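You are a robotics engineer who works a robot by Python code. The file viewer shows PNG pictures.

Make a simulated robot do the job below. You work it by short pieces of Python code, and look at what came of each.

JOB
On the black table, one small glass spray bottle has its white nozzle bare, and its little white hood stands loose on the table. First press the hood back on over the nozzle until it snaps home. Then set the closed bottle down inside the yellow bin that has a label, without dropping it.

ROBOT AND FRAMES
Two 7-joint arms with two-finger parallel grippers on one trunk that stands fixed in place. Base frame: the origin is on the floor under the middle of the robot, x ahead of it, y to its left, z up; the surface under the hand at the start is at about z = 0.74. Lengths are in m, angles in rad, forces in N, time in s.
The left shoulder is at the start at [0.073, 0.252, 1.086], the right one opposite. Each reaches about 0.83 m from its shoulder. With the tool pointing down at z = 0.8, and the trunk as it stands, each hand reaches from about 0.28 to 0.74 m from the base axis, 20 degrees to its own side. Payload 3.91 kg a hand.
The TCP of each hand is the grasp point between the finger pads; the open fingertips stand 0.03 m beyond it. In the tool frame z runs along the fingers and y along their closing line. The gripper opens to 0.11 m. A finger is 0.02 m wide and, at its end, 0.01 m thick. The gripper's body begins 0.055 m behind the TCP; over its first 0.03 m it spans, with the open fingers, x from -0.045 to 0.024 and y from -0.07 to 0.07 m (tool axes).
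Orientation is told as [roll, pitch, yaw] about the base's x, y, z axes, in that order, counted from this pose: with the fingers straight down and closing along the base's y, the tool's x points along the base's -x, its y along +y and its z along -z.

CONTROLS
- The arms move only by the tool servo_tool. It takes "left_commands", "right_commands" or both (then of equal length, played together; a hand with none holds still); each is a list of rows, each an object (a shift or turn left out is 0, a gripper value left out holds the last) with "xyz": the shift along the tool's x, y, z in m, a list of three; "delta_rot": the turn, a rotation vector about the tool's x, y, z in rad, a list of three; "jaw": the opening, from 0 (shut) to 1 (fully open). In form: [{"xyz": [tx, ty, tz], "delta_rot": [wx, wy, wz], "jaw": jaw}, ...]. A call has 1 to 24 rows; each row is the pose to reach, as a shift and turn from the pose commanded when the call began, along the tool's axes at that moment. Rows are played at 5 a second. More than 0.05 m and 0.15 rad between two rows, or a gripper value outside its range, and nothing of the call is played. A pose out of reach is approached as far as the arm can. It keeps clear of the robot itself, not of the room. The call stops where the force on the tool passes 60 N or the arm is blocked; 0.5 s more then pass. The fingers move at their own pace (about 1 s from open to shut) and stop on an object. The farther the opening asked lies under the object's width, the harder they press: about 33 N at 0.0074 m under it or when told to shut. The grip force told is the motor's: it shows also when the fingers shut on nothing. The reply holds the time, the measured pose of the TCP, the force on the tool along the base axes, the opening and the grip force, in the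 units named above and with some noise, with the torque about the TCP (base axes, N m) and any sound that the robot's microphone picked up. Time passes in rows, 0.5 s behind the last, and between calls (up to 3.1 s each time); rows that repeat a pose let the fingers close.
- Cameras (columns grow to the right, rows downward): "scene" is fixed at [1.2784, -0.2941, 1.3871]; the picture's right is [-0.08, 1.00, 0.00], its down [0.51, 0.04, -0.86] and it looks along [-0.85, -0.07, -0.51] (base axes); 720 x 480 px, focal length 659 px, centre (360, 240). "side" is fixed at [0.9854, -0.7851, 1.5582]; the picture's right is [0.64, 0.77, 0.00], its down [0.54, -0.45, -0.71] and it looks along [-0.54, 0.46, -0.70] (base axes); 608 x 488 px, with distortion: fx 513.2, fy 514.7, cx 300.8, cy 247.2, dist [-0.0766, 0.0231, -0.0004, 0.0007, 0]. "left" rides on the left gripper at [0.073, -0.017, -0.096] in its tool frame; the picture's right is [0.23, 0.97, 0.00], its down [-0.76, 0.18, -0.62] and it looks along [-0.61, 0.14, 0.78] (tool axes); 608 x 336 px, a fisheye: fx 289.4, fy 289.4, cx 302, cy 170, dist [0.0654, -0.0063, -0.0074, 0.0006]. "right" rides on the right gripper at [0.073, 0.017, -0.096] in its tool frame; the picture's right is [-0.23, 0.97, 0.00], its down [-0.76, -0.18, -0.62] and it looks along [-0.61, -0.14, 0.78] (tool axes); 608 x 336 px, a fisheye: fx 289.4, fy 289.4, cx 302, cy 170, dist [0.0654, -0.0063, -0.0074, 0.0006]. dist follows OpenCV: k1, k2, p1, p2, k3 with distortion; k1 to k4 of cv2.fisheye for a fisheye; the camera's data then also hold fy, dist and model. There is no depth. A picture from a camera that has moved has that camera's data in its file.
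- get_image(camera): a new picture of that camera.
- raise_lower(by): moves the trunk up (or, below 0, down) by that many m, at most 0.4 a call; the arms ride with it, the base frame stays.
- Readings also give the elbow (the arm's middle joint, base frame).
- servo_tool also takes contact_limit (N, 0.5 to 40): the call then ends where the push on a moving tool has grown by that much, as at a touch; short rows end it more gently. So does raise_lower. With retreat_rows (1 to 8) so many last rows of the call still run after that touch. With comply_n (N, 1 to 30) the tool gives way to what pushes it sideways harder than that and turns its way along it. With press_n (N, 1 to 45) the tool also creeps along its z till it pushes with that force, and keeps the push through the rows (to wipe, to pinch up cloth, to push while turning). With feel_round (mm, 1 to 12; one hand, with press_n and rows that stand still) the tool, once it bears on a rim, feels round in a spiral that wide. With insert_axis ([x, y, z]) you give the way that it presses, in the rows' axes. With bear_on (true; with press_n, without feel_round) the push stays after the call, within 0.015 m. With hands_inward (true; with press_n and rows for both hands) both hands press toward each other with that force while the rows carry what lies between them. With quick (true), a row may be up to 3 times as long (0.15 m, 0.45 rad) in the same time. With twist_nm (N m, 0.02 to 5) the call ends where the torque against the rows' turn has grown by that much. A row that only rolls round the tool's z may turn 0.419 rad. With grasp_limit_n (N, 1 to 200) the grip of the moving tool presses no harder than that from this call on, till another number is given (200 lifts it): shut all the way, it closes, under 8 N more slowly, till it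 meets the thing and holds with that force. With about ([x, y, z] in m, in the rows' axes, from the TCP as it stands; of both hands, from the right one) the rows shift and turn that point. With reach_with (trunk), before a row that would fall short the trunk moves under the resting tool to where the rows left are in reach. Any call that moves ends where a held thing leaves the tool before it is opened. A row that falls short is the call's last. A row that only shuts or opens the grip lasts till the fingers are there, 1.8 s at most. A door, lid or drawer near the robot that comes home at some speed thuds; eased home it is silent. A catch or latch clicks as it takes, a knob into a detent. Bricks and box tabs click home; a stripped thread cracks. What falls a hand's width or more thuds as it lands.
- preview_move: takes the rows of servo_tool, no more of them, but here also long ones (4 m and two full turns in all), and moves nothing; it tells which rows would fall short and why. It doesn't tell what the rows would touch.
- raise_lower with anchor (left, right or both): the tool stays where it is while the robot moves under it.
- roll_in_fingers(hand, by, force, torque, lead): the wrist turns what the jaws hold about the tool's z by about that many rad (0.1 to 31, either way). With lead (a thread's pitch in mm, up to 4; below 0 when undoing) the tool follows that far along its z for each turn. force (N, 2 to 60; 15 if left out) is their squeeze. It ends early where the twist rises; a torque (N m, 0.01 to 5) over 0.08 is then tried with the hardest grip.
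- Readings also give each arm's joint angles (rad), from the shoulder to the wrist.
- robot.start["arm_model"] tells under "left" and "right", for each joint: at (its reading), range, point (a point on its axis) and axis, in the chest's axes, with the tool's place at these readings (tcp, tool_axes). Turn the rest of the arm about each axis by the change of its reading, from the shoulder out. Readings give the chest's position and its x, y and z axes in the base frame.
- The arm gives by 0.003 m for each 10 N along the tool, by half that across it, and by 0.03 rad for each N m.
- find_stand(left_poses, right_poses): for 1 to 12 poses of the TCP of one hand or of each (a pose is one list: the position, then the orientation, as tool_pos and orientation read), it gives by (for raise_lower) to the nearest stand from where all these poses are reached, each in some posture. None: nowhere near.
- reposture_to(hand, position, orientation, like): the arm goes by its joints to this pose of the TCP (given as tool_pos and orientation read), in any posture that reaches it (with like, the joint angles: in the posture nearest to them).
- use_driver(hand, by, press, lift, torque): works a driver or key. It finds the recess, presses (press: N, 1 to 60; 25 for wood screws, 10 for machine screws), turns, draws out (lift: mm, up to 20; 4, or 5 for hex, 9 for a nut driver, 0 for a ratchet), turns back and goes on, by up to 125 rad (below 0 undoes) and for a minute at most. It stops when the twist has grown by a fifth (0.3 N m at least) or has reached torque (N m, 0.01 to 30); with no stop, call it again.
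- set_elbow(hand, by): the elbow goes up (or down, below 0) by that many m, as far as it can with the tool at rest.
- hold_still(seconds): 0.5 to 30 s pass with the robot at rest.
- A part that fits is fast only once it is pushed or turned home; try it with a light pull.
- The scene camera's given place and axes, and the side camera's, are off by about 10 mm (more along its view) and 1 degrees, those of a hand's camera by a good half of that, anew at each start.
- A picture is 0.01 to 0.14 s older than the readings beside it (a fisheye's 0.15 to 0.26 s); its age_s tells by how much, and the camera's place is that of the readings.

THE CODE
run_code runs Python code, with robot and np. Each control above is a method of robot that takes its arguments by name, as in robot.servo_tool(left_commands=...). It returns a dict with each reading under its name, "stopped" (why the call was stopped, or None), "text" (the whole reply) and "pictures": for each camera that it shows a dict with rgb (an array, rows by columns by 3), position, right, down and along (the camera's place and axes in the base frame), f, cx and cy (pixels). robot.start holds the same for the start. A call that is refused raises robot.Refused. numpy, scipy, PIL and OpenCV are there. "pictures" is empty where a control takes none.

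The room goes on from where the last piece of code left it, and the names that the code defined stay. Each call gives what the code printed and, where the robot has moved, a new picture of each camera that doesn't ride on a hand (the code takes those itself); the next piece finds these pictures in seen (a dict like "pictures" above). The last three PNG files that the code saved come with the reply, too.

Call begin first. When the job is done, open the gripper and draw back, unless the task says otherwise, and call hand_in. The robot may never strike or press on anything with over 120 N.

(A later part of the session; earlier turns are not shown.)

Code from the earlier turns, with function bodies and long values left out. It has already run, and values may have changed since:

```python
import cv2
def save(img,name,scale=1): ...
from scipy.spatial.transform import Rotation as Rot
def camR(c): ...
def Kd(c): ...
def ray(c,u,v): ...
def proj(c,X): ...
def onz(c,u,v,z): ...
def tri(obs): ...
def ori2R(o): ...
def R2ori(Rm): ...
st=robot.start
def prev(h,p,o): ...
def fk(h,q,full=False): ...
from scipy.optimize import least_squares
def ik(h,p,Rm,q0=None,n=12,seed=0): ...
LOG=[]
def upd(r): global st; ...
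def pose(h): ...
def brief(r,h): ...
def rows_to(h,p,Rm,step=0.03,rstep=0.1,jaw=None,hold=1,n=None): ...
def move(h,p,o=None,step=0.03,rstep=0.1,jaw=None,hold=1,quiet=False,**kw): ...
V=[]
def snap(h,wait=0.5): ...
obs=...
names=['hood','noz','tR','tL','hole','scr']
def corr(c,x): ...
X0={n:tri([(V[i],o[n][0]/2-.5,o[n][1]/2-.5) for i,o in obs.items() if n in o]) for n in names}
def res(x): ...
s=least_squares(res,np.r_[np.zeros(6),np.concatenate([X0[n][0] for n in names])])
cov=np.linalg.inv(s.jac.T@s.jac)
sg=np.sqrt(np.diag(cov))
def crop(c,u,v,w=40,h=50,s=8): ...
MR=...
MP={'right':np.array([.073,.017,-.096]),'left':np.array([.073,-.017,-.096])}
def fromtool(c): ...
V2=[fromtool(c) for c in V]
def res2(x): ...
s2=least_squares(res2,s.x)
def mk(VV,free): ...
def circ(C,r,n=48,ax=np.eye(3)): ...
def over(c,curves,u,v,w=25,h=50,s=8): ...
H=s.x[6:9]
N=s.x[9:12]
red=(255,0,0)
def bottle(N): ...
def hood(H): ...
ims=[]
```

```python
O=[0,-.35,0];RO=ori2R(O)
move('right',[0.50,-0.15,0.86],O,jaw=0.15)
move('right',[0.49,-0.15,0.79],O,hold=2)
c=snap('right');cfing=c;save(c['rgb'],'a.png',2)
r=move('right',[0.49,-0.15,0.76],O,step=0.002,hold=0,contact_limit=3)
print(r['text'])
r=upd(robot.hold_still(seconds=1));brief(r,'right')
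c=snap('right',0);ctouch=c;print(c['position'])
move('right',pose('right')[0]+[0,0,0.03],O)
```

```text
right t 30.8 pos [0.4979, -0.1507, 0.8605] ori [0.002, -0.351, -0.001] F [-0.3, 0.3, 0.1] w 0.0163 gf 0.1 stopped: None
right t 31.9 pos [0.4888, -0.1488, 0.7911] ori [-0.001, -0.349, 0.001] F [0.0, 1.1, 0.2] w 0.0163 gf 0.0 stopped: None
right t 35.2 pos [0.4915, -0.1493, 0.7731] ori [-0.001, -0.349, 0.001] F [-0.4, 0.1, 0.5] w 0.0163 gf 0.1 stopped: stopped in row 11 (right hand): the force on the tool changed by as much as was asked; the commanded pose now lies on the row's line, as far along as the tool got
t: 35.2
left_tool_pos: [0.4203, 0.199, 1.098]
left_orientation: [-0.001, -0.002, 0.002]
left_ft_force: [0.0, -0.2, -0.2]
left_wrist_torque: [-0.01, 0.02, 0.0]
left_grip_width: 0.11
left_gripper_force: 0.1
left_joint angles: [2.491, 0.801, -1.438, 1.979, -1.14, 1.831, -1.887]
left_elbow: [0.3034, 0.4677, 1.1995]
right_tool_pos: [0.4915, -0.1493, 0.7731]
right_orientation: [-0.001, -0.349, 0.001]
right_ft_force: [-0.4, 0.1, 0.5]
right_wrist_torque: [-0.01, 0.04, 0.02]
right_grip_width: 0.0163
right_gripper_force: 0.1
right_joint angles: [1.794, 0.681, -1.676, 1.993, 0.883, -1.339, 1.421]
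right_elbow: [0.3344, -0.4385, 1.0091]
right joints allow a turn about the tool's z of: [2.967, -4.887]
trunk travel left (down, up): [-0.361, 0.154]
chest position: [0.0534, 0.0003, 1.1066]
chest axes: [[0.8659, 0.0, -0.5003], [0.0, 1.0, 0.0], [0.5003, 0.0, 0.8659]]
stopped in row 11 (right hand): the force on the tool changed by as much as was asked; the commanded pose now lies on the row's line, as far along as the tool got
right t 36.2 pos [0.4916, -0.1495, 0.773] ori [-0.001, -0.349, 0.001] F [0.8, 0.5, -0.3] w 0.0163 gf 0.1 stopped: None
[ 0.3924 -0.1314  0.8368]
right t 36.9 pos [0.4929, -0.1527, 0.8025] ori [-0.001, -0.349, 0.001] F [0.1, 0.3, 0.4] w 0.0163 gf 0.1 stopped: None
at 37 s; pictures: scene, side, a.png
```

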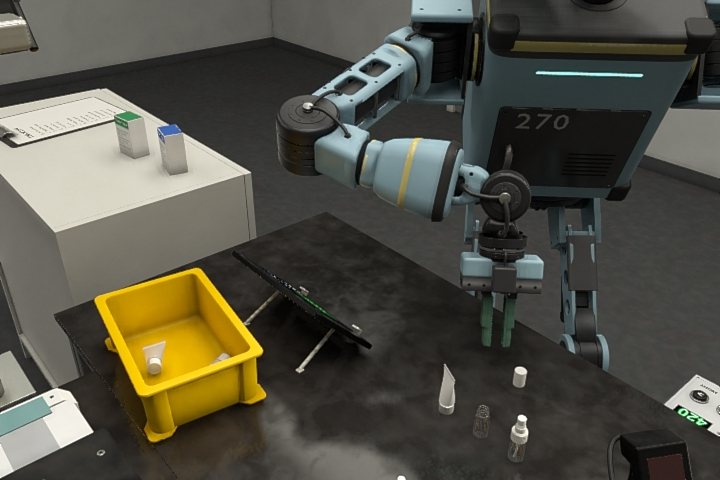

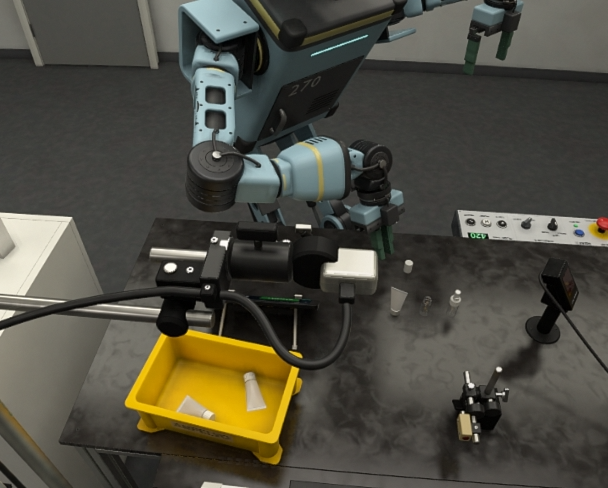

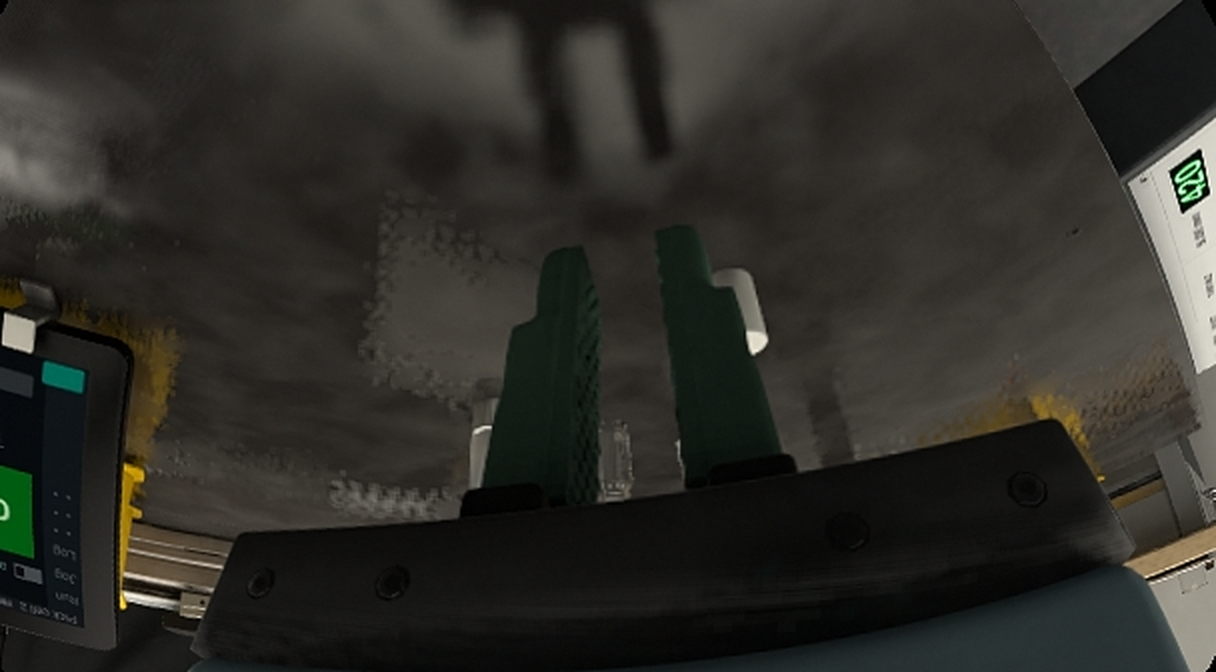

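```python
save(np.hstack([crop(V[6],205,165,30,35),crop(cfing,310,140,45,35),crop(V[6],432,120,30,35)]),'a.png',1)
base={'position':MP['right'],'right':MR['right'][0],'down':MR['right'][1],'along':MR['right'][2],'f':289.4,'fy':289.4,'cx':302,'cy':170,'model':'fisheye','dist':V[0]['dist']}
pts=[(-.055,(412,284)),(.055,(845,197)),(-.00815,(582,246)),(.00815,(657,231))]
for nm,x0 in (('cam',s.x[:6]),('tool',s2.x[:6])):
    def f(x):
        c=corr(base,x0);c['position']=x
        return np.concatenate([proj(c,[.01,y,.03])-(np.array(uv)/2-.5) for y,uv in pts])
    q=least_squares(f,MP['right']);print(nm,q.x,q.fun,corr(base,x0)['position'])
def step(h,dw,hold=2,**kw):
    Rc=pose(h)[1];row={'xyz':[float(x) for x in Rc.T@np.array(dw)]}
    return upd(robot.servo_tool(**{h+'_commands':[row]*(1+hold)},**kw))
for d in [(0,0,0),(.001,0,0),(.001,0,0),(.001,0,0),(-.001,0,0),(-.001,0,0),(0,.001,0),(0,.001,0),(0,.001,0),(0,-.001,0),(0,-.001,0),(0,0,.002),(0,0,.002),(0,0,-.002),(0,0,-.002),(0,0,-.002)]:
    r=step('right',d);c=robot.get_image(camera='right')['pictures']['right'];p,Rm=pose('right')
    print(d,p,st['right_orientation'],c['position']-RO@MP['right'],st['chest position'])
```

```text
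cam [ 0.0759  0.0119 -0.0915] [-0.662  -0.4634  0.2626  0.5592  2.1774 -0.5222 -1.8636  0.3951] [ 0.0766  0.013  -0.0954]
tool [ 0.0751  0.0123 -0.0918] [-0.5169 -0.095   0.2534  0.163   2.1458 -0.4375 -1.9219  0.3615] [ 0.0781  0.0125 -0.0918]
(0, 0, 0) [ 0.4932 -0.1526  0.8023] [-0.001, -0.349, 0.001] [ 0.4921 -0.1507  0.8027] [0.0536, 0.0003, 1.1066]
(0.001, 0, 0) [ 0.492  -0.1517  0.8026] [-0.001, -0.349, 0.001] [ 0.4936 -0.1505  0.8026] [0.0536, 0.0003, 1.1066]
(0.001, 0, 0) [ 0.494  -0.1511  0.8017] [-0.001, -0.349, 0.001] [ 0.4941 -0.1493  0.8027] [0.0535, 0.0003, 1.1066]
(0.001, 0, 0) [ 0.4941 -0.1517  0.8009] [-0.001, -0.349, 0.001] [ 0.4954 -0.1498  0.8018] [0.0536, 0.0003, 1.1066]
(-0.001, 0, 0) [ 0.493  -0.1509  0.8026] [-0.001, -0.349, 0.001] [ 0.4937 -0.1487  0.8016] [0.0535, 0.0003, 1.1066]
(-0.001, 0, 0) [ 0.493  -0.151   0.8025] [-0.001, -0.349, 0.001] [ 0.4937 -0.1488  0.8016] [0.0536, 0.0003, 1.1066]
(0, 0.001, 0) [ 0.4942 -0.1501  0.8029] [-0.001, -0.349, 0.001] [ 0.494  -0.1478  0.8023] [0.0536, 0.0003, 1.1066]
(0, 0.001, 0) [ 0.4937 -0.1476  0.8022] [-0.001, -0.349, 0.001] [ 0.4935 -0.1465  0.8016] [0.0536, 0.0003, 1.1066]
(0, 0.001, 0) [ 0.4938 -0.1476  0.802 ] [-0.001, -0.349, 0.001] [ 0.4947 -0.1448  0.8029] [0.0536, 0.0003, 1.1066]
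(0, -0.001, 0) [ 0.4934 -0.1487  0.8022] [-0.001, -0.349, 0.001] [ 0.4939 -0.1462  0.8014] [0.0536, 0.0003, 1.1066]
(0, -0.001, 0) [ 0.4937 -0.151   0.8027] [-0.001, -0.349, 0.001] [ 0.4945 -0.1483  0.8012] [0.0536, 0.0003, 1.1066]
(0, 0, 0.002) [ 0.4929 -0.1496  0.8036] [-0.001, -0.349, 0.001] [ 0.4936 -0.1482  0.8037] [0.0536, 0.0003, 1.1066]
(0, 0, 0.002) [ 0.4935 -0.1513  0.8048] [-0.001, -0.349, 0.001] [ 0.4933 -0.1491  0.8056] [0.0536, 0.0003, 1.1066]
(0, 0, -0.002) [ 0.4947 -0.1514  0.8025] [-0.001, -0.349, 0.001] [ 0.4943 -0.1496  0.8025] [0.0536, 0.0003, 1.1066]
(0, 0, -0.002) [ 0.4926 -0.1501  0.8004] [-0.001, -0.349, 0.001] [ 0.4953 -0.1476  0.8005] [0.0535, 0.0003, 1.1066]
(0, 0, -0.002) [ 0.4935 -0.1493  0.8013] [-0.001, -0.349, 0.001] [ 0.4942 -0.1479  0.7994] [0.0536, 0.0003, 1.1066]
at 48 s; pictures: scene, side, a.png
```

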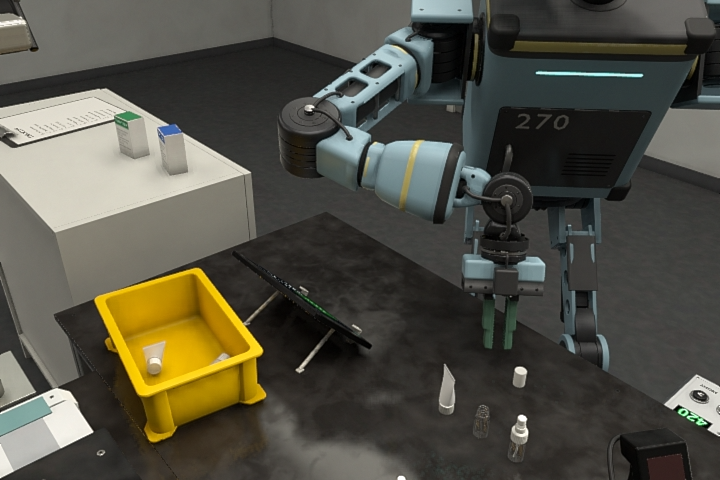

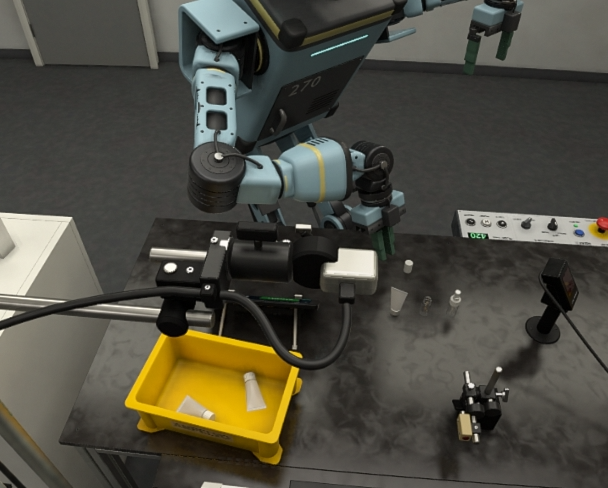

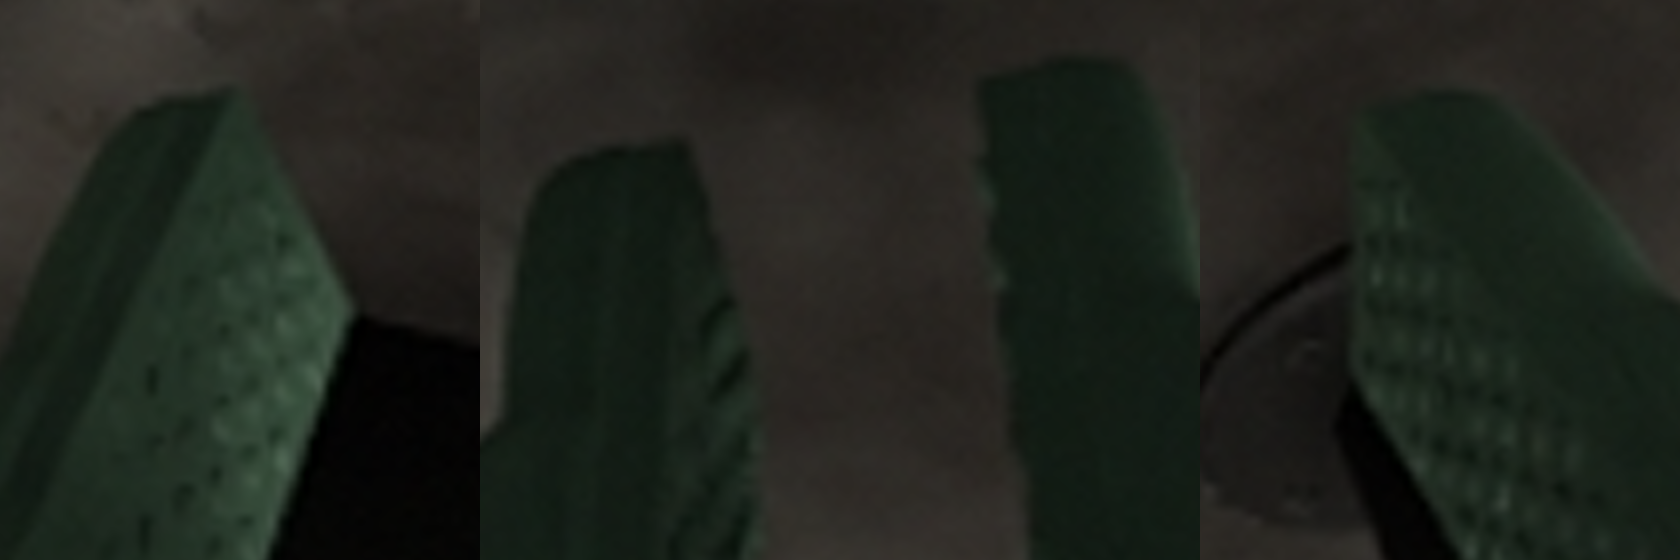

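```python
ds=np.cumsum([(0,0,0),(.001,0,0),(.001,0,0),(.001,0,0),(-.001,0,0),(-.001,0,0),(0,.001,0),(0,.001,0),(0,.001,0),(0,-.001,0),(0,-.001,0),(0,0,.002),(0,0,.002),(0,0,-.002),(0,0,-.002),(0,0,-.002)],0)
ps=np.array([l['right_tool_pos'] for l in LOG[-16:]])
p0=(ps-ds).mean(0);print(p0,(ps-ds).std(0))
cmd={'right':[p0+ds[-1],ori2R([-0.001,-0.349,0.001])],'left':[np.array([0.4205,0.199,1.098]),ori2R([-0.002,-0.002,0.002])]}
def mkrows(h,p,Rm,step=0.03,rstep=0.1,jaw=None,hold=1):
    pc,Rc=cmd[h]; d=Rc.T@(np.array(p)-pc); w=Rot.from_matrix(Rc.T@Rm).as_rotvec()
    n=int(max(1,np.ceil(np.linalg.norm(d)/step-1e-6),np.ceil(np.linalg.norm(w)/rstep)))
    rows=[{'xyz':[float(x) for x in d*(i+1)/n],'delta_rot':[float(x) for x in w*(i+1)/n]} for i in range(n)]
    rows+= [dict(rows[-1]) for _ in range(hold)]
    if jaw is not None:
        for r in rows: r['jaw']=jaw
    return rows
def go(h,p=None,o=None,step=0.03,rstep=0.1,jaw=None,hold=1,quiet=False,check=True,**kw):
    p=cmd[h][0] if p is None else np.array(p,float)
    Rm=cmd[h][1] if o is None else (ori2R(o) if np.ndim(o)==1 else o)
    rows=mkrows(h,p,Rm,step,rstep,jaw,hold); assert len(rows)<=24,len(rows)
    if check:
        t=robot.preview_move(**{h+'_commands':rows})['text']; assert 'every row' in t,t
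    p_old=cmd[h][0]
    r=upd(robot.servo_tool(**{h+'_commands':rows},**kw))
    if r['stopped'] or 'press_n' in kw:
        d=p-p_old; m=pose(h)[0]
        if np.linalg.norm(d)>1e-6 and 'press_n' not in kw:
            d/=np.linalg.norm(d); cmd[h]=[p_old+d*(d@(m-p_old)),Rm]
        else: cmd[h]=[m,Rm]
    else: cmd[h]=[p.copy(),Rm]
    if not quiet: brief(r,h)
    return r
XT={'right':s.x[:6].copy(),'left':np.zeros(6)}
def f(x):
    c=corr(base,s.x[:6]);c['position']=x[:3]
    return np.concatenate([proj(c,[.01,y+np.sign(y)*x[3],.03])-(np.array(uv)/2-.5) for y,uv in pts])
q=least_squares(f,np.r_[MP['right'],0]);print(q.x,q.fun)
CT={'right':corr(base,s.x[:6])};CT['right']['position']=q.x[:3]
def camat(h,p,Rm,c=None):
    d=dict(c) if c is not None else {}
    d.update({k:v for k,v in CT[h].items() if k!='rgb'});d['position']=p+Rm@CT[h]['position'];d['right'],d['down'],d['along']=camR(CT[h])@Rm.T;return d
def shot(h,wait=0.5):
    c=snap(h,wait);c['cmd']=(cmd[h][0].copy(),cmd[h][1].copy())
    return camat(h,*c['cmd'],c) if h in CT else c
HS=[]
for p in ([0.50,-0.119,0.81],[0.5365,-0.119,0.83],[0.5365,-0.119,0.805]):
    go('right',p,O,jaw=0.42);HS.append(shot('right'))
H=np.array([0.5441,-0.1176,0.7650])
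def hood(H,r=.00815,h=.0235): return [(circ(H+[0,0,-dz],r),(0,255,0)) for dz in (0,h)]
save(np.hstack([over(c,hood(H),*proj(c,H-[0,0,.012]),30,40) for c in HS]),'a.png')
save(HS[-1]['rgb'],'b.png',2)
```

```text
[ 0.4923 -0.1512  0.8019] [0.0008 0.0008 0.0009]
[ 0.0776  0.0122 -0.0946  0.0012] [-0.3552 -0.5346 -0.101   0.6169  0.1706 -0.1157  0.1894  0.0031]
right t 48.9 pos [0.5002, -0.1169, 0.8098] ori [-0.001, -0.349, 0.001] F [0.7, 0.9, 0.8] w 0.0464 gf 0.0 stopped: None
right t 50.1 pos [0.5375, -0.1181, 0.832] ori [0.002, -0.348, 0.004] F [0.0, 0.2, -0.1] w 0.0464 gf 0.1 stopped: None
right t 51.4 pos [0.5388, -0.1176, 0.8046] ori [0.001, -0.349, 0.002] F [-0.4, 0.4, 0.5] w 0.0464 gf 0.0 stopped: None
at 52 s; pictures: scene, side, a.png, b.png
```

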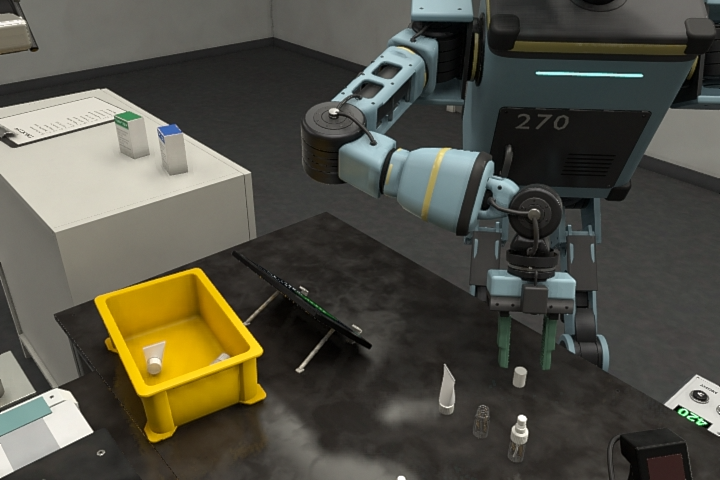

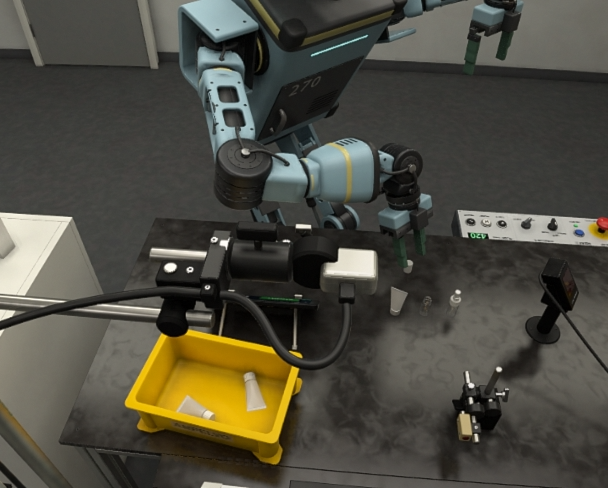

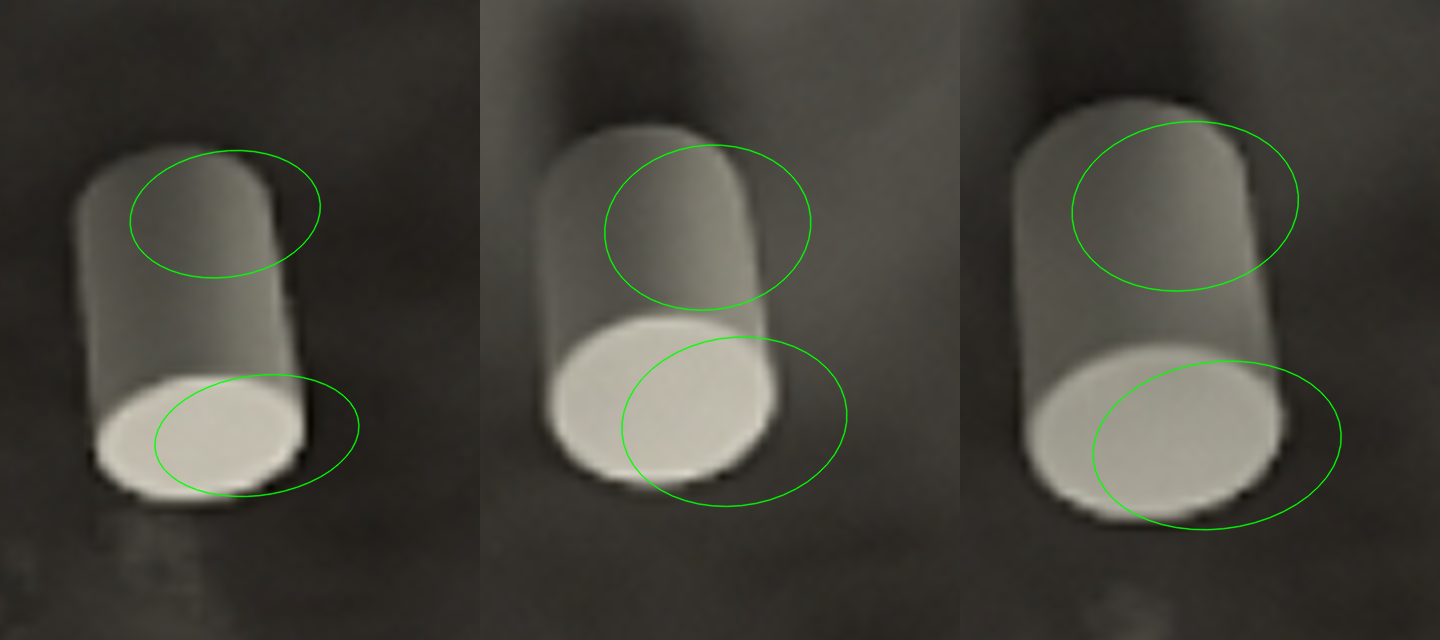

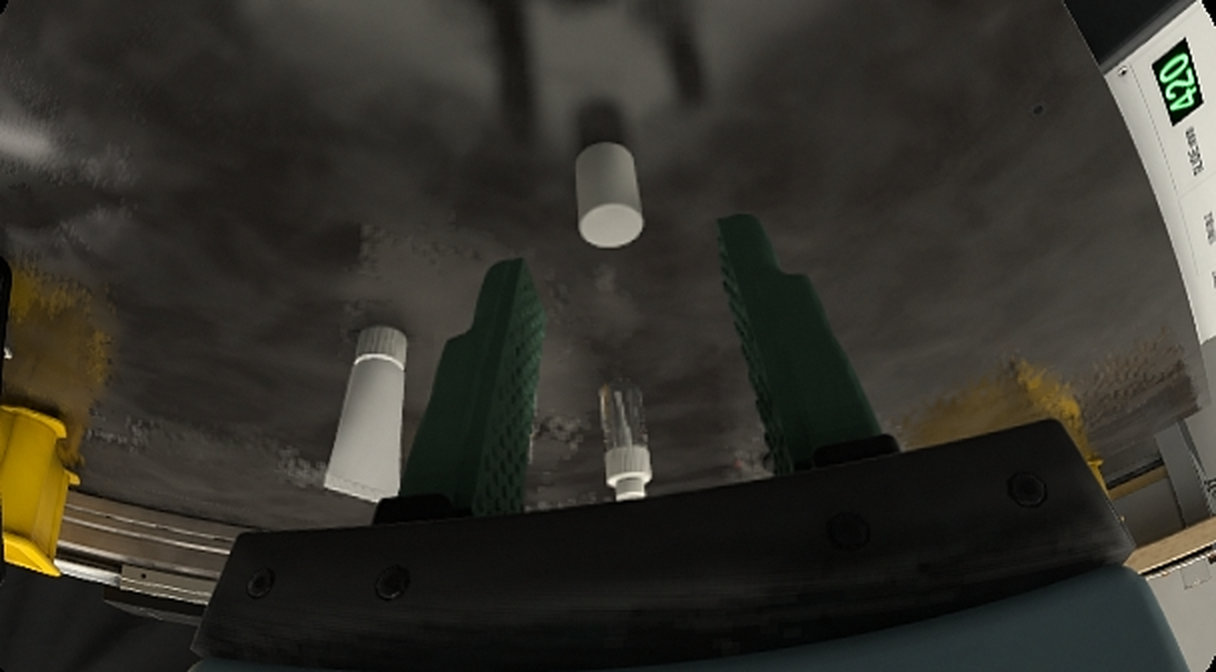

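```python
from scipy.ndimage import map_coordinates,gaussian_filter,gaussian_filter1d
def gray(c): return c['rgb'].astype(float).mean(2)
def frame(c,C,ax):
    ax=np.array(ax,float);ax/=np.linalg.norm(ax);v=c['position']-C;e1=v-ax*(v@ax);D=np.linalg.norm(e1);e1/=D;return e1,np.cross(ax,e1),ax,D
def arc(c,C,r,a0,a1,n=15,ax=(0,0,1)):
    # angle 0 faces the camera; returns points and points a bit outside
    e1,e2,ax,D=frame(c,C,ax);t=np.radians(np.linspace(a0,a1,n));u=np.outer(np.cos(t),e1)+np.outer(np.sin(t),e2);tg=np.cross(ax,u)
    return C+r*u,C+r*u+1e-4*tg,C+(r+1e-4)*u
def sideline(c,C,r,h0,h1,sg,n=8,ax=(0,0,1)):
    e1,e2,ax,D=frame(c,C,ax);a=np.arccos(r/D)*sg;u=np.cos(a)*e1+np.sin(a)*e2
    P=C+r*u+np.outer(np.linspace(h0,h1,n),ax);return P,P+1e-4*ax,P+1e-4*u
def contour2d(c,parts):
    P,T,Ou=[np.vstack([p[i] for p in parts]) for i in range(3)]
    p=proj(c,P);t=proj(c,T)-p;n=np.stack([t[:,1],-t[:,0]],1);n/=np.linalg.norm(n,axis=1)[:,None]
    n*=np.sign(((proj(c,Ou)-p)*n).sum(1))[:,None];return p,n
def findedges(c,p,n,w,sign=-1):
    g=gray(c);ss=np.arange(-w-2,w+2.01,.1);Q=p[:,None]+ss[None,:,None]*n[:,None]
    I=map_coordinates(g,[Q[...,1],Q[...,0]],order=3,mode='nearest');G=sign*gaussian_filter1d(I,6,axis=1,order=1)*10
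    G[:,np.abs(ss)>w]=-1e9;k=G.argmax(1);return p+ss[k][:,None]*n,G.max(1)
def fitmodel(cams,model,x0,ws=(5,3,2,1.5),prior=None,thr=3):
    x=np.array(x0,float)
    for w in ws:
        E=[]
        for c in cams:
            p,n=contour2d(c,model(c,x));e,g=findedges(c,p,n,w);E.append((e,n,np.clip(g/10,0,1)*(g>thr)))
        def f(x):
            o=[((contour2d(c,model(c,x))[0]-e)*n).sum(1)*g for c,(e,n,g) in zip(cams,E)]
            return np.concatenate(o+([prior(x)] if prior else []))
        q=least_squares(f,x,loss='soft_l1',f_scale=.3,x_scale=1e-3);x=q.x
    return x,np.sqrt(np.mean(q.fun**2)),E
def showfit(c,parts,E=None,ctr=None,w=30,h=40,s=8):
    p,n=contour2d(c,parts);u,v=p.mean(0) if ctr is None else ctr;im=crop(c,u,v,w,h,s).copy()
    for a in p: cv2.circle(im,tuple(int(round(k)) for k in (a-[u-w,v-h])*s),2,(255,0,0),-1)
    return im
def mhood(c,x):
    C=x[:3];r=x[3];h=x[4]
    return [arc(c,C,r,100,260),arc(c,C,r,-70,70),arc(c,C-[0,0,h],r,-75,75),sideline(c,C,r,-h+.002,-.002,1),sideline(c,C,r,-h+.002,-.002,-1)]
x,e,E=fitmodel(HS,mhood,[.543,-.122,.765,.00815,.0235]);print(x,e);xh=x
for c in HS: print(fitmodel([c],lambda c,y:mhood(c,np.r_[y,x[2:]]),x[:2])[:2])
save(np.hstack([showfit(c,mhood(c,x)) for c in HS]),'a.png')
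```

```text
[ 0.5373 -0.1213  0.7691  0.0079  0.023 ] 0.6468402377729239
(array([ 0.5373, -0.1214]), np.float64(0.2849862748677122))
(array([ 0.5373, -0.1217]), np.float64(0.3199886542920563))
(array([ 0.5372, -0.1207]), np.float64(0.23223935029836676))
at 52 s; pictures: a.png
```

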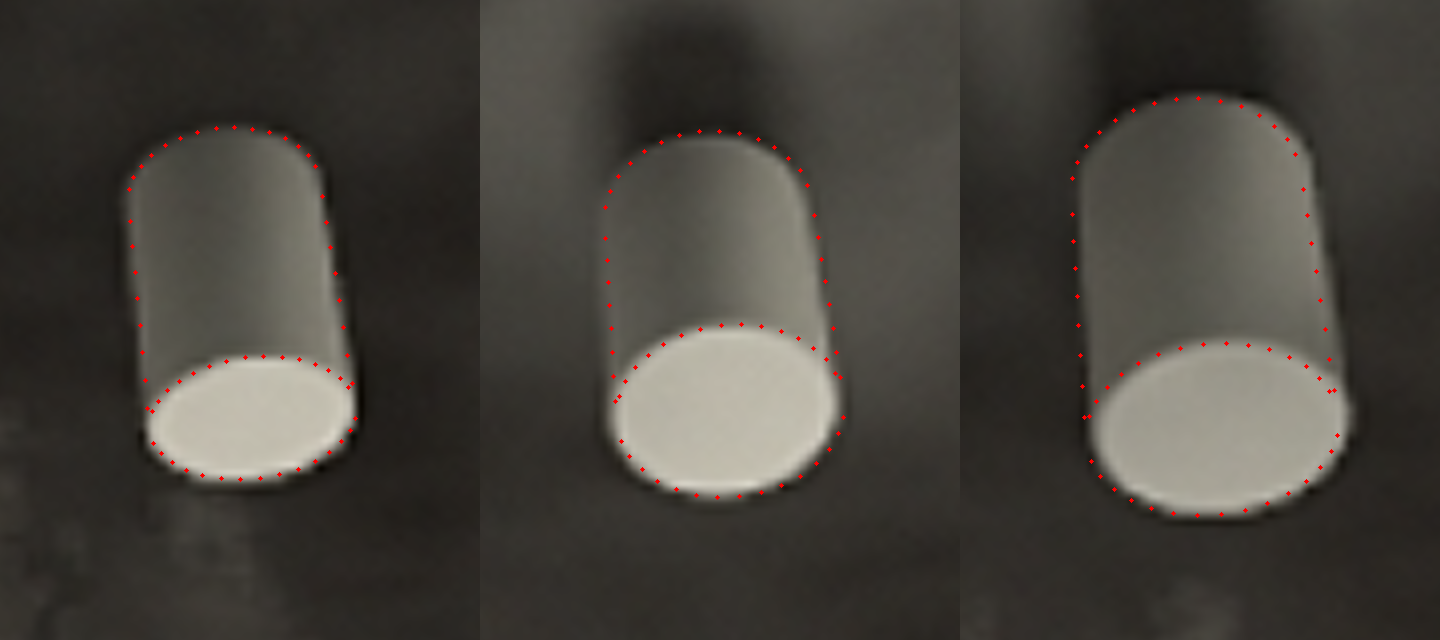

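```python
ZT=0.7414
x,e,E=fitmodel(HS,lambda c,y:mhood(c,[y[0],y[1],ZT+y[3],y[2],y[3]]),[.5425,-.1215,.0082,.024]);print(x,e)
hx,hy,hr,hh=x
G=np.array([hx,hy,ZT+0.016]);Tg=G-0.022*RO[:,2];print(Tg)
go('right',[Tg[0],Tg[1],0.80],O)
go('right',Tg,O,step=0.005,contact_limit=4)
c=shot('right');cpre=c
x,e,E=fitmodel([c],lambda c,y:mhood(c,[y[0],y[1],ZT+hh,hr,hh]),[hx,hy]);print(x,e)
print('hood mid in tool',RO.T@(np.r_[x,ZT+.016]-cmd['right'][0]))
save(c['rgb'],'a.png',2)
```

```text
Traceback (most recent call last):
  File "code17", line 3, in <module>
    x,e,E=fitmodel(HS,lambda c,y:mhood(c,[y[0],y[1],ZT+y[3],y[2],y[3]]),[.5425,-.1215,.0082,.024]);print(x,e)
          ~~~~~~~~^^^^^^^^^^^^^^^^^^^^^^^^^^^^^^^^^^^^^^^^^^^^^^^^^^^^^^^^^^^^^^^^^^^^^^^^^^^^^^^^
  File "code16", line 26, in fitmodel
    p,n=contour2d(c,model(c,x));e,g=findedges(c,p,n,w);E.append((e,n,np.clip(g/10,0,1)*(g>thr)))
                    ~~~~~^^^^^
  File "code17", line 3, in <lambda>
    x,e,E=fitmodel(HS,lambda c,y:mhood(c,[y[0],y[1],ZT+y[3],y[2],y[3]]),[.5425,-.1215,.0082,.024]);print(x,e)
                                 ~~~~~^^^^^^^^^^^^^^^^^^^^^^^^^^^^^^^^^
  File "code16", line 38, in mhood
    return [arc(c,C,r,100,260),arc(c,C,r,-70,70),arc(c,C-[0,0,h],r,-75,75),sideline(c,C,r,-h+.002,-.002,1),sideline(c,C,r,-h+.002,-.002,-1)]
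                                                       ~^~~~~~~~
TypeError: unsupported operand type(s) for -: 'list' and 'list'
at 52 s; pictures: none, as the robot has not moved
```

```python
x,e,E=fitmodel(HS,lambda c,y:mhood(c,np.array([y[0],y[1],ZT+y[3],y[2],y[3]])),[.5425,-.1215,.0082,.024]);print(x,e)
hx,hy,hr,hh=x
G=np.array([hx,hy,ZT+0.016]);Tg=G-0.022*RO[:,2];print(Tg)
assert abs(hx-.542)<.004 and abs(hy+.1215)<.003
go('right',[Tg[0],Tg[1],0.80],O)
go('right',Tg,O,step=0.005,contact_limit=4)
c=shot('right');cpre=c
x,e,E=fitmodel([c],lambda c,y:mhood(c,np.array([y[0],y[1],ZT+hh,hr,hh])),[hx,hy]);print(x,e)
print('hood mid in tool',RO.T@(np.r_[x,ZT+.016]-cmd['right'][0]))
save(c['rgb'],'a.png',2)
```

```text
[ 0.5411 -0.1216  0.0081  0.0242] 0.8668279968710096
[ 0.5336 -0.1216  0.7781]
right t 52.5 pos [0.5347, -0.1227, 0.7987] ori [0.001, -0.349, 0.002] F [-0.3, -0.6, 0.2] w 0.0464 gf 0.0 stopped: None
right t 53.9 pos [0.5338, -0.1215, 0.7781] ori [0.001, -0.349, 0.002] F [-0.6, 0.4, -0.1] w 0.0464 gf 0.1 stopped: None
[ 0.5416 -0.1197] 0.36587992029417044
hood mid in tool [-0.0004  0.0019  0.0222]
at 54 s; pictures: scene, side, a.png
```

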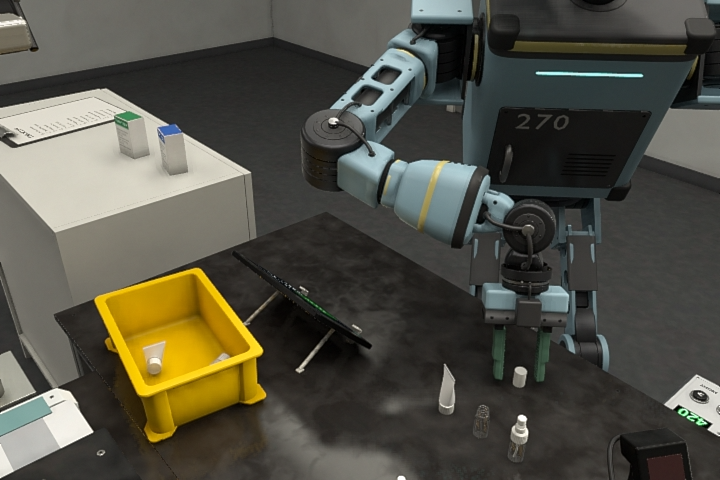

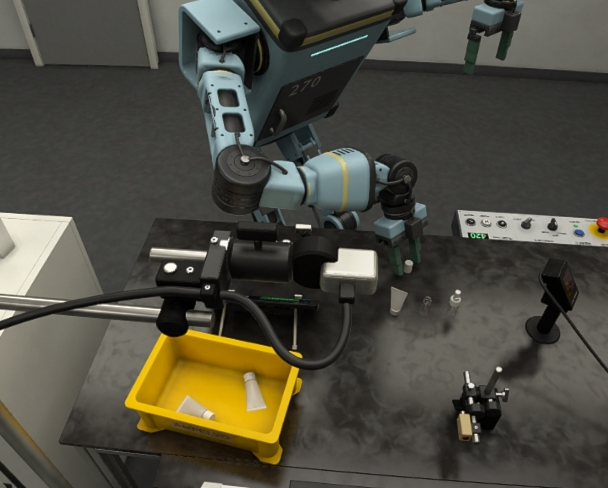

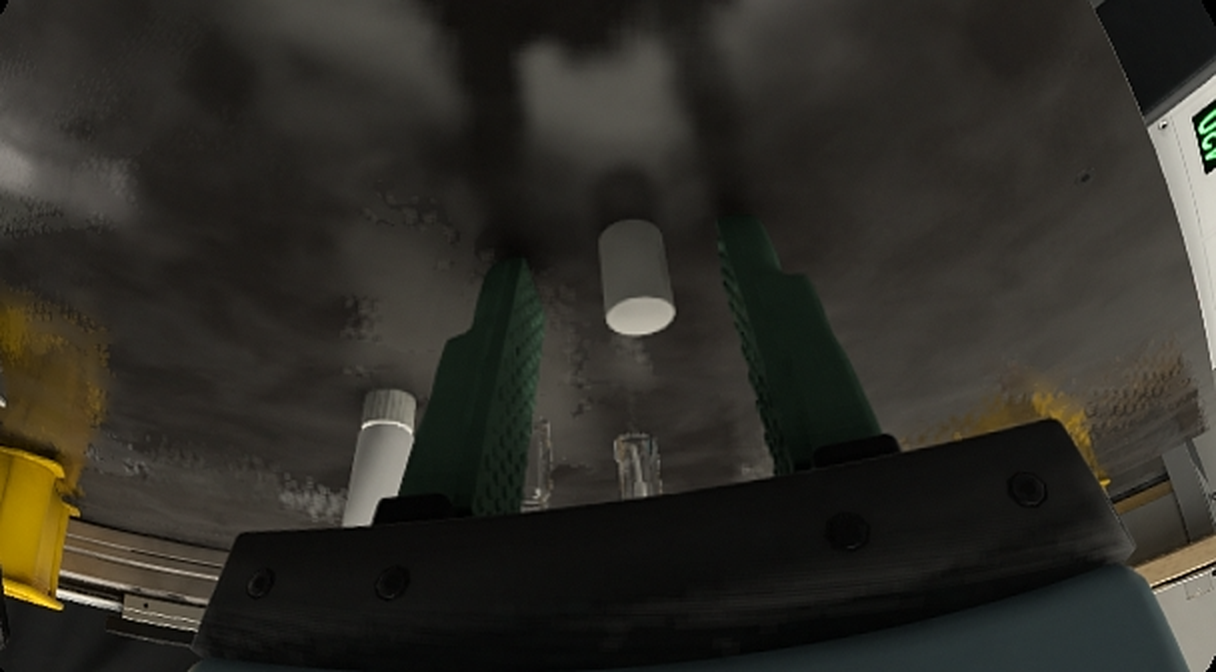

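```python
go('right',cmd['right'][0]+[0,0.0017,0],jaw=0.24,hold=2)
c=shot('right');cpre=c
x,e,E=fitmodel([c],lambda c,y:mhood(c,np.array([y[0],y[1],ZT+hh,hr,hh])),x);print(x,e)
print('hood mid in tool',RO.T@(np.r_[x,ZT+.016]-cmd['right'][0]))
r=go('right',jaw=0.0,hold=6,grasp_limit_n=6)
c1=shot('right')
save(np.hstack([crop(cpre,315,140,50,45),crop(c1,315,140,50,45)]),'a.png')
```

```text
right t 55.1 pos [0.5339, -0.1197, 0.777] ori [0.001, -0.349, 0.002] F [0.2, 0.2, 0.0] w 0.0266 gf 0.0 stopped: None
[ 0.5424 -0.1193] 0.36345958996187533
hood mid in tool [-0.0013  0.0006  0.0225]
right t 58.0 pos [0.5339, -0.1198, 0.7769] ori [0.001, -0.349, 0.002] F [0.7, -0.1, -0.4] w 0.0162 gf 5.2 stopped: None
at 59 s; pictures: scene, side, a.png
```

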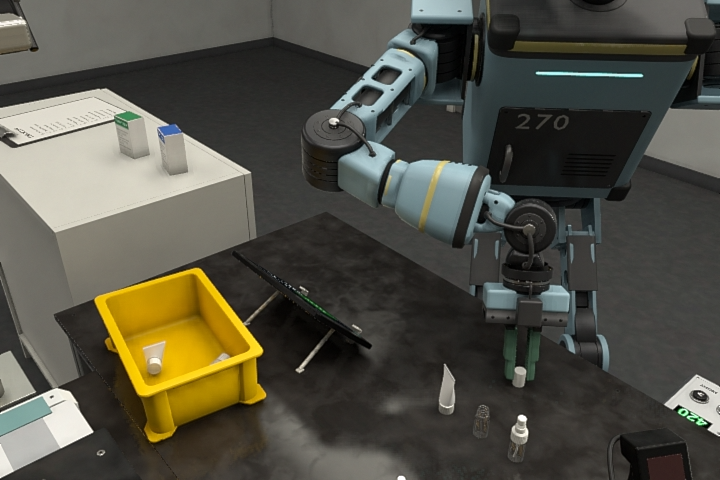

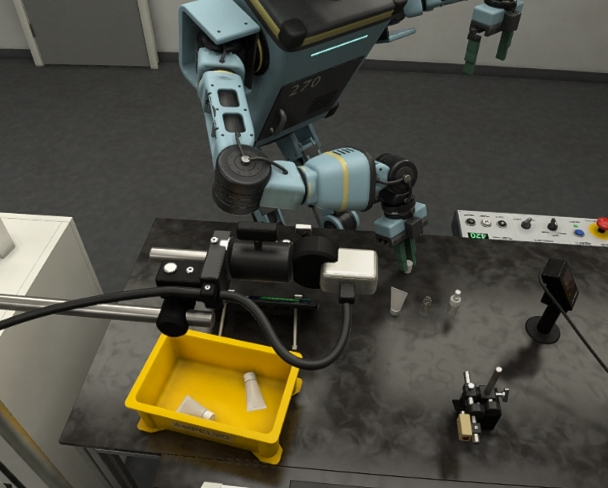

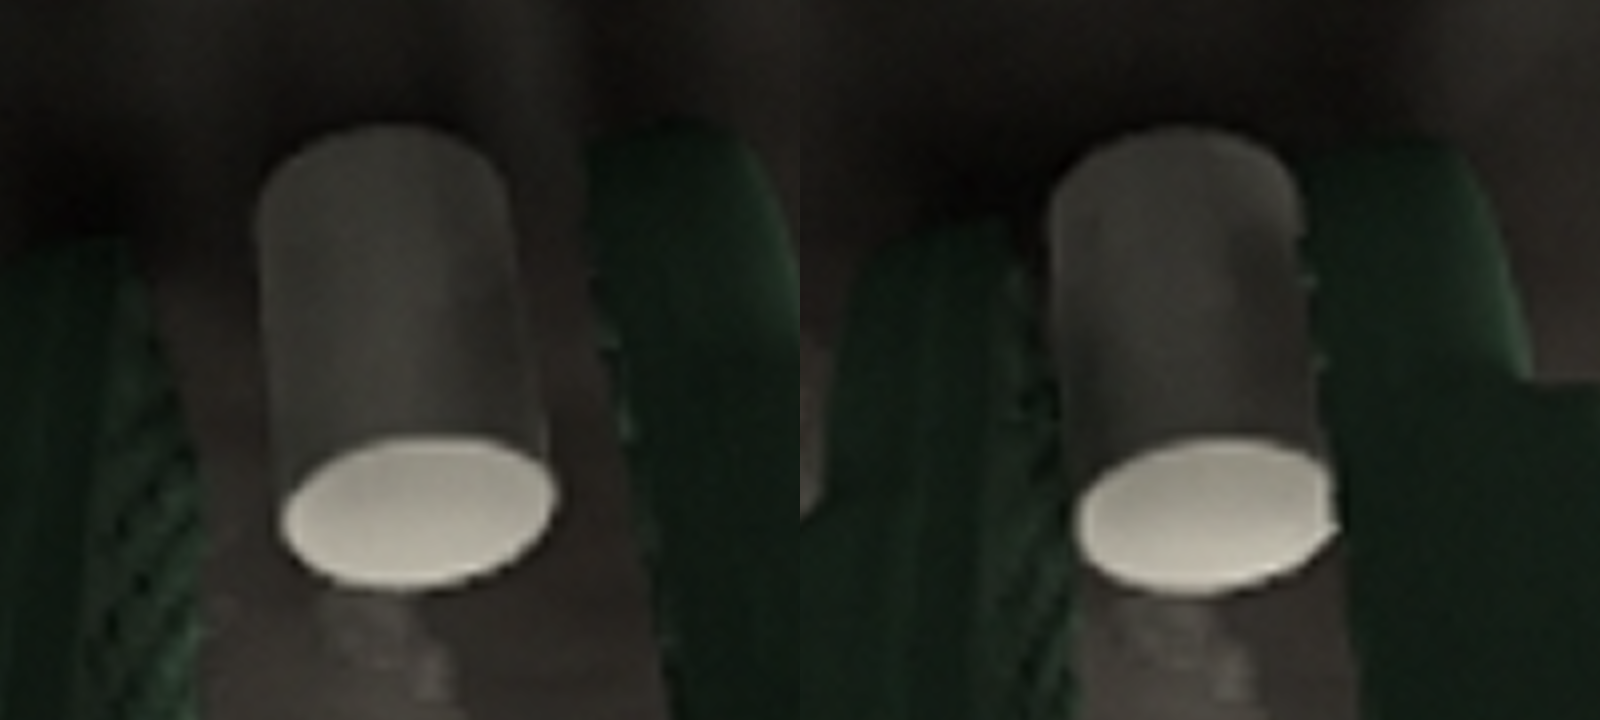

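```python
r=go('right',jaw=0.0,hold=3,grasp_limit_n=14)
c2=shot('right')
go('right',cmd['right'][0]+[0,0,0.015],step=0.005)
go('right',[0.56,-0.125,0.865],step=0.02)
c3=shot('right')
save(np.hstack([crop(c2,315,140,50,45),crop(c3,315,140,50,45)]),'a.png')
OL=[0,-0.75,-1.35];RL=ori2R(OL)
for p in ([0.63,-0.035,0.81],[0.58,0.05,0.92]):
  print(p,np.array(p)+RL@MP['left'])
  for sl in ik('left',np.array(p),RL,q0=st['left_joint angles'],n=6):print(sl)
print(robot.preview_move(left_commands=mkrows('left',[0.58,0.05,0.92],RL))['text'])
```

```text
right t 59.4 pos [0.5339, -0.1198, 0.7769] ori [0.001, -0.349, 0.002] F [0.7, -0.1, 0.2] w 0.0165 gf 13.0 stopped: None
right t 60.9 pos [0.5335, -0.1189, 0.7931] ori [0.001, -0.348, 0.002] F [-0.9, 0.3, 1.3] w 0.0165 gf 12.7 stopped: None
right t 62.2 pos [0.559, -0.1263, 0.8652] ori [0.001, -0.348, 0.002] F [-0.2, -0.2, -0.4] w 0.0165 gf 11.8 stopped: None
[0.63, -0.035, 0.81] [0.5874 0.0772 0.8305]
(np.float64(0.54), array([ 1.78,  0.25, -1.5 ,  1.12, -1.39,  0.8 ,  2.46]), array([0.385, 0.306, 0.998]))
[0.58, 0.05, 0.92] [0.5374 0.1622 0.9405]
(np.float64(0.34), array([ 2.  ,  0.61, -1.54,  1.61, -1.33,  0.85,  2.66]), array([0.36 , 0.418, 1.07 ]))
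left hand would fall short: row 13, 14, 15, 16, 17 (row 13: joint 7 at its end (1 is at the shoulder); short by 0.016 m and 0.087 rad; another posture of the arm reaches the last pose; with reach_with the robot looks for a place from which the rows are in reach)
at 63 s; pictures: scene, side, a.png
```

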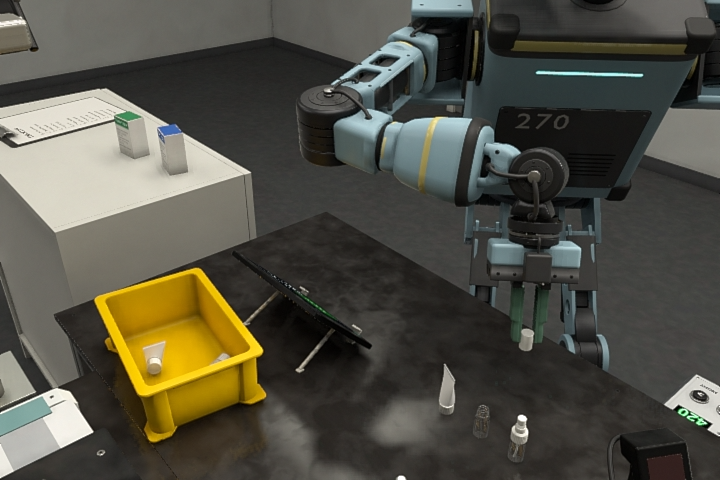

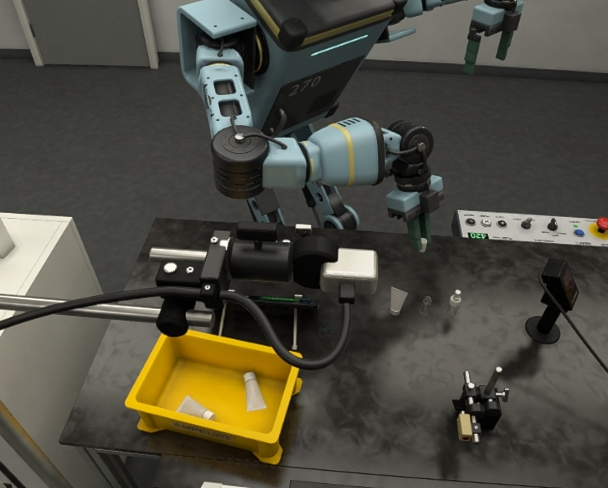

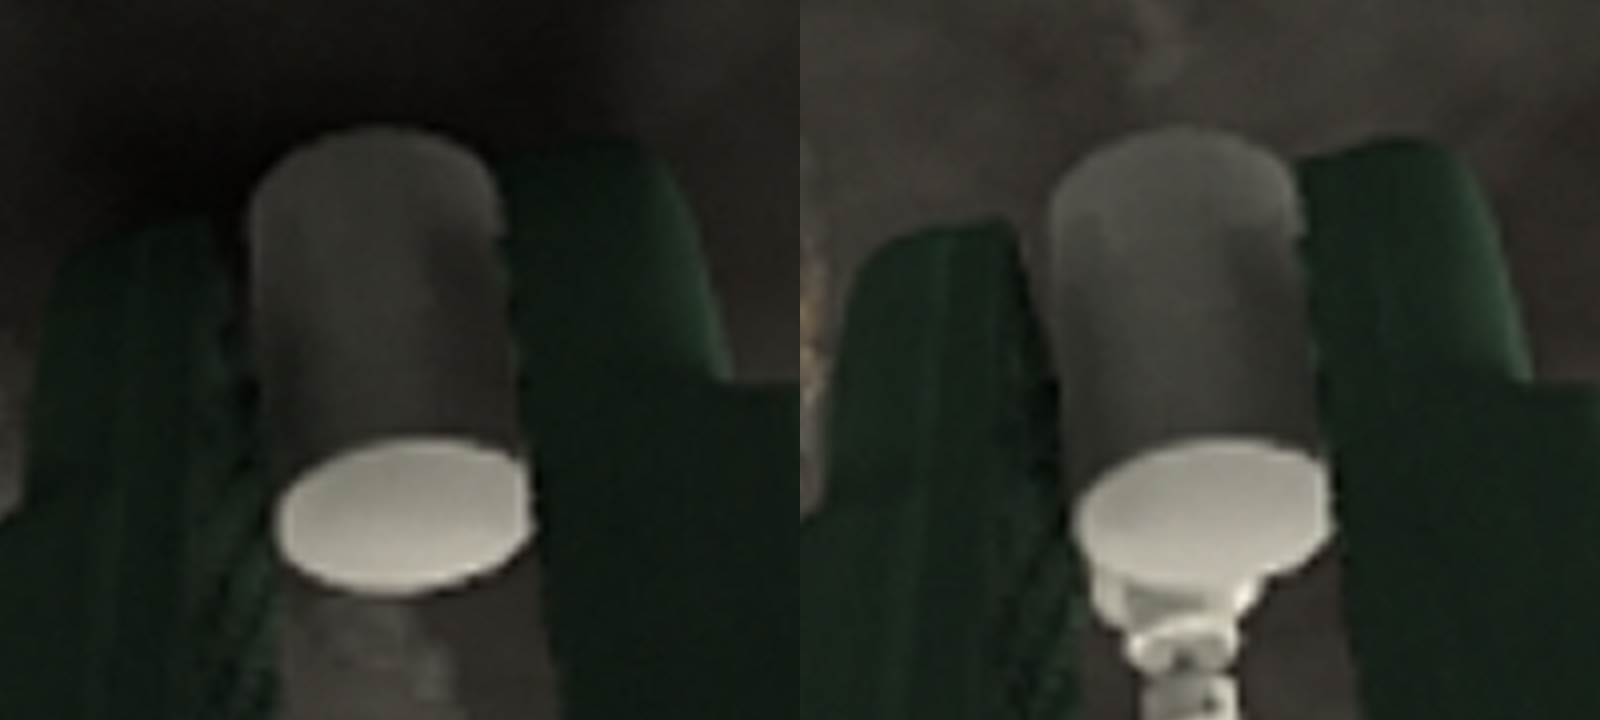

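```python
OL=[0,-0.8,-1.3];RL=ori2R(OL)
pl=np.array([0.52,0.13,1.02])
sol=ik('left',pl,RL,q0=[2.1,.8,-1.5,1.8,-1.3,.9,2.7],n=10)
qa=np.array(st['left_joint angles'])
for sl in sol:
    print(sl)
qb=[2.1,.8,-1.5,1.8,-1.3,.9,2.7]
qb=min(sol,key=lambda s:np.linalg.norm(s[1]-qb))[1]
for a in np.linspace(0,1,6):
    p,Rm,pts_=fk('left',qa+(qb-qa)*a,True);print(a,p,Rm[:,2],pts_[3])
r=upd(robot.reposture_to(hand='left',position=list(map(float,pl)),orientation=OL,like=[float(x) for x in qb]));brief(r,'left');brief(r,'right')
cmd['left']=[pl,RL];print(st['left_joint angles'])
c=shot('left');save(c['rgb'],'a.png',2)
```

```text
(np.float64(0.59), array([ 1.8 ,  0.85, -1.01,  1.92,  1.73, -1.18, -0.3 ]), array([0.303, 0.486, 1.042]))
(np.float64(0.59), array([ 1.64,  0.76, -0.79,  1.92,  1.62, -1.33, -0.29]), array([0.309, 0.467, 1.003]))
(np.float64(0.24), array([ 2.15,  0.93, -1.48,  1.92, -1.22,  0.93,  2.77]), array([0.293, 0.501, 1.113]))
(np.float64(0.21), array([-0.36,  2.35,  0.84,  1.92, -0.61,  0.56,  2.35]), array([0.277, 0.472, 1.241]))
0.0 [0.4203 0.2001 1.0996] [ 0.0019  0.0001 -1.    ] [0.3026 0.4705 1.1983]
0.2 [0.4383 0.1791 1.0773] [ 0.0047 -0.1726 -0.985 ] [0.3036 0.4769 1.1802]
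0.4 [0.4574 0.1605 1.0586] [ 0.0242 -0.3335 -0.9425] [0.3032 0.4832 1.1623]
0.6000000000000001 [0.4776 0.1457 1.0429] [ 0.0619 -0.4765 -0.877 ] [0.3013 0.4894 1.145 ]
0.8 [0.4987 0.1354 1.0293] [ 0.1177 -0.5968 -0.7938] [0.2979 0.4953 1.1281]
1.0 [0.5203 0.1304 1.0172] [ 0.1899 -0.6907 -0.6978] [0.2932 0.5012 1.112 ]
left t 69.2 pos [0.5195, 0.1306, 1.0194] ori [-0.004, -0.804, -1.296] F [-0.2, -0.8, -0.3] w 0.11 gf 0.1 stopped: None
right t 69.2 pos [0.5596, -0.1246, 0.8638] ori [0.002, -0.349, 0.001] F [0.2, 0.0, 0.2] w 0.0165 gf 12.2 stopped: None
[2.161, 0.932, -1.466, 1.923, -1.213, 0.941, 2.77]
at 70 s; pictures: scene, side, a.png
```

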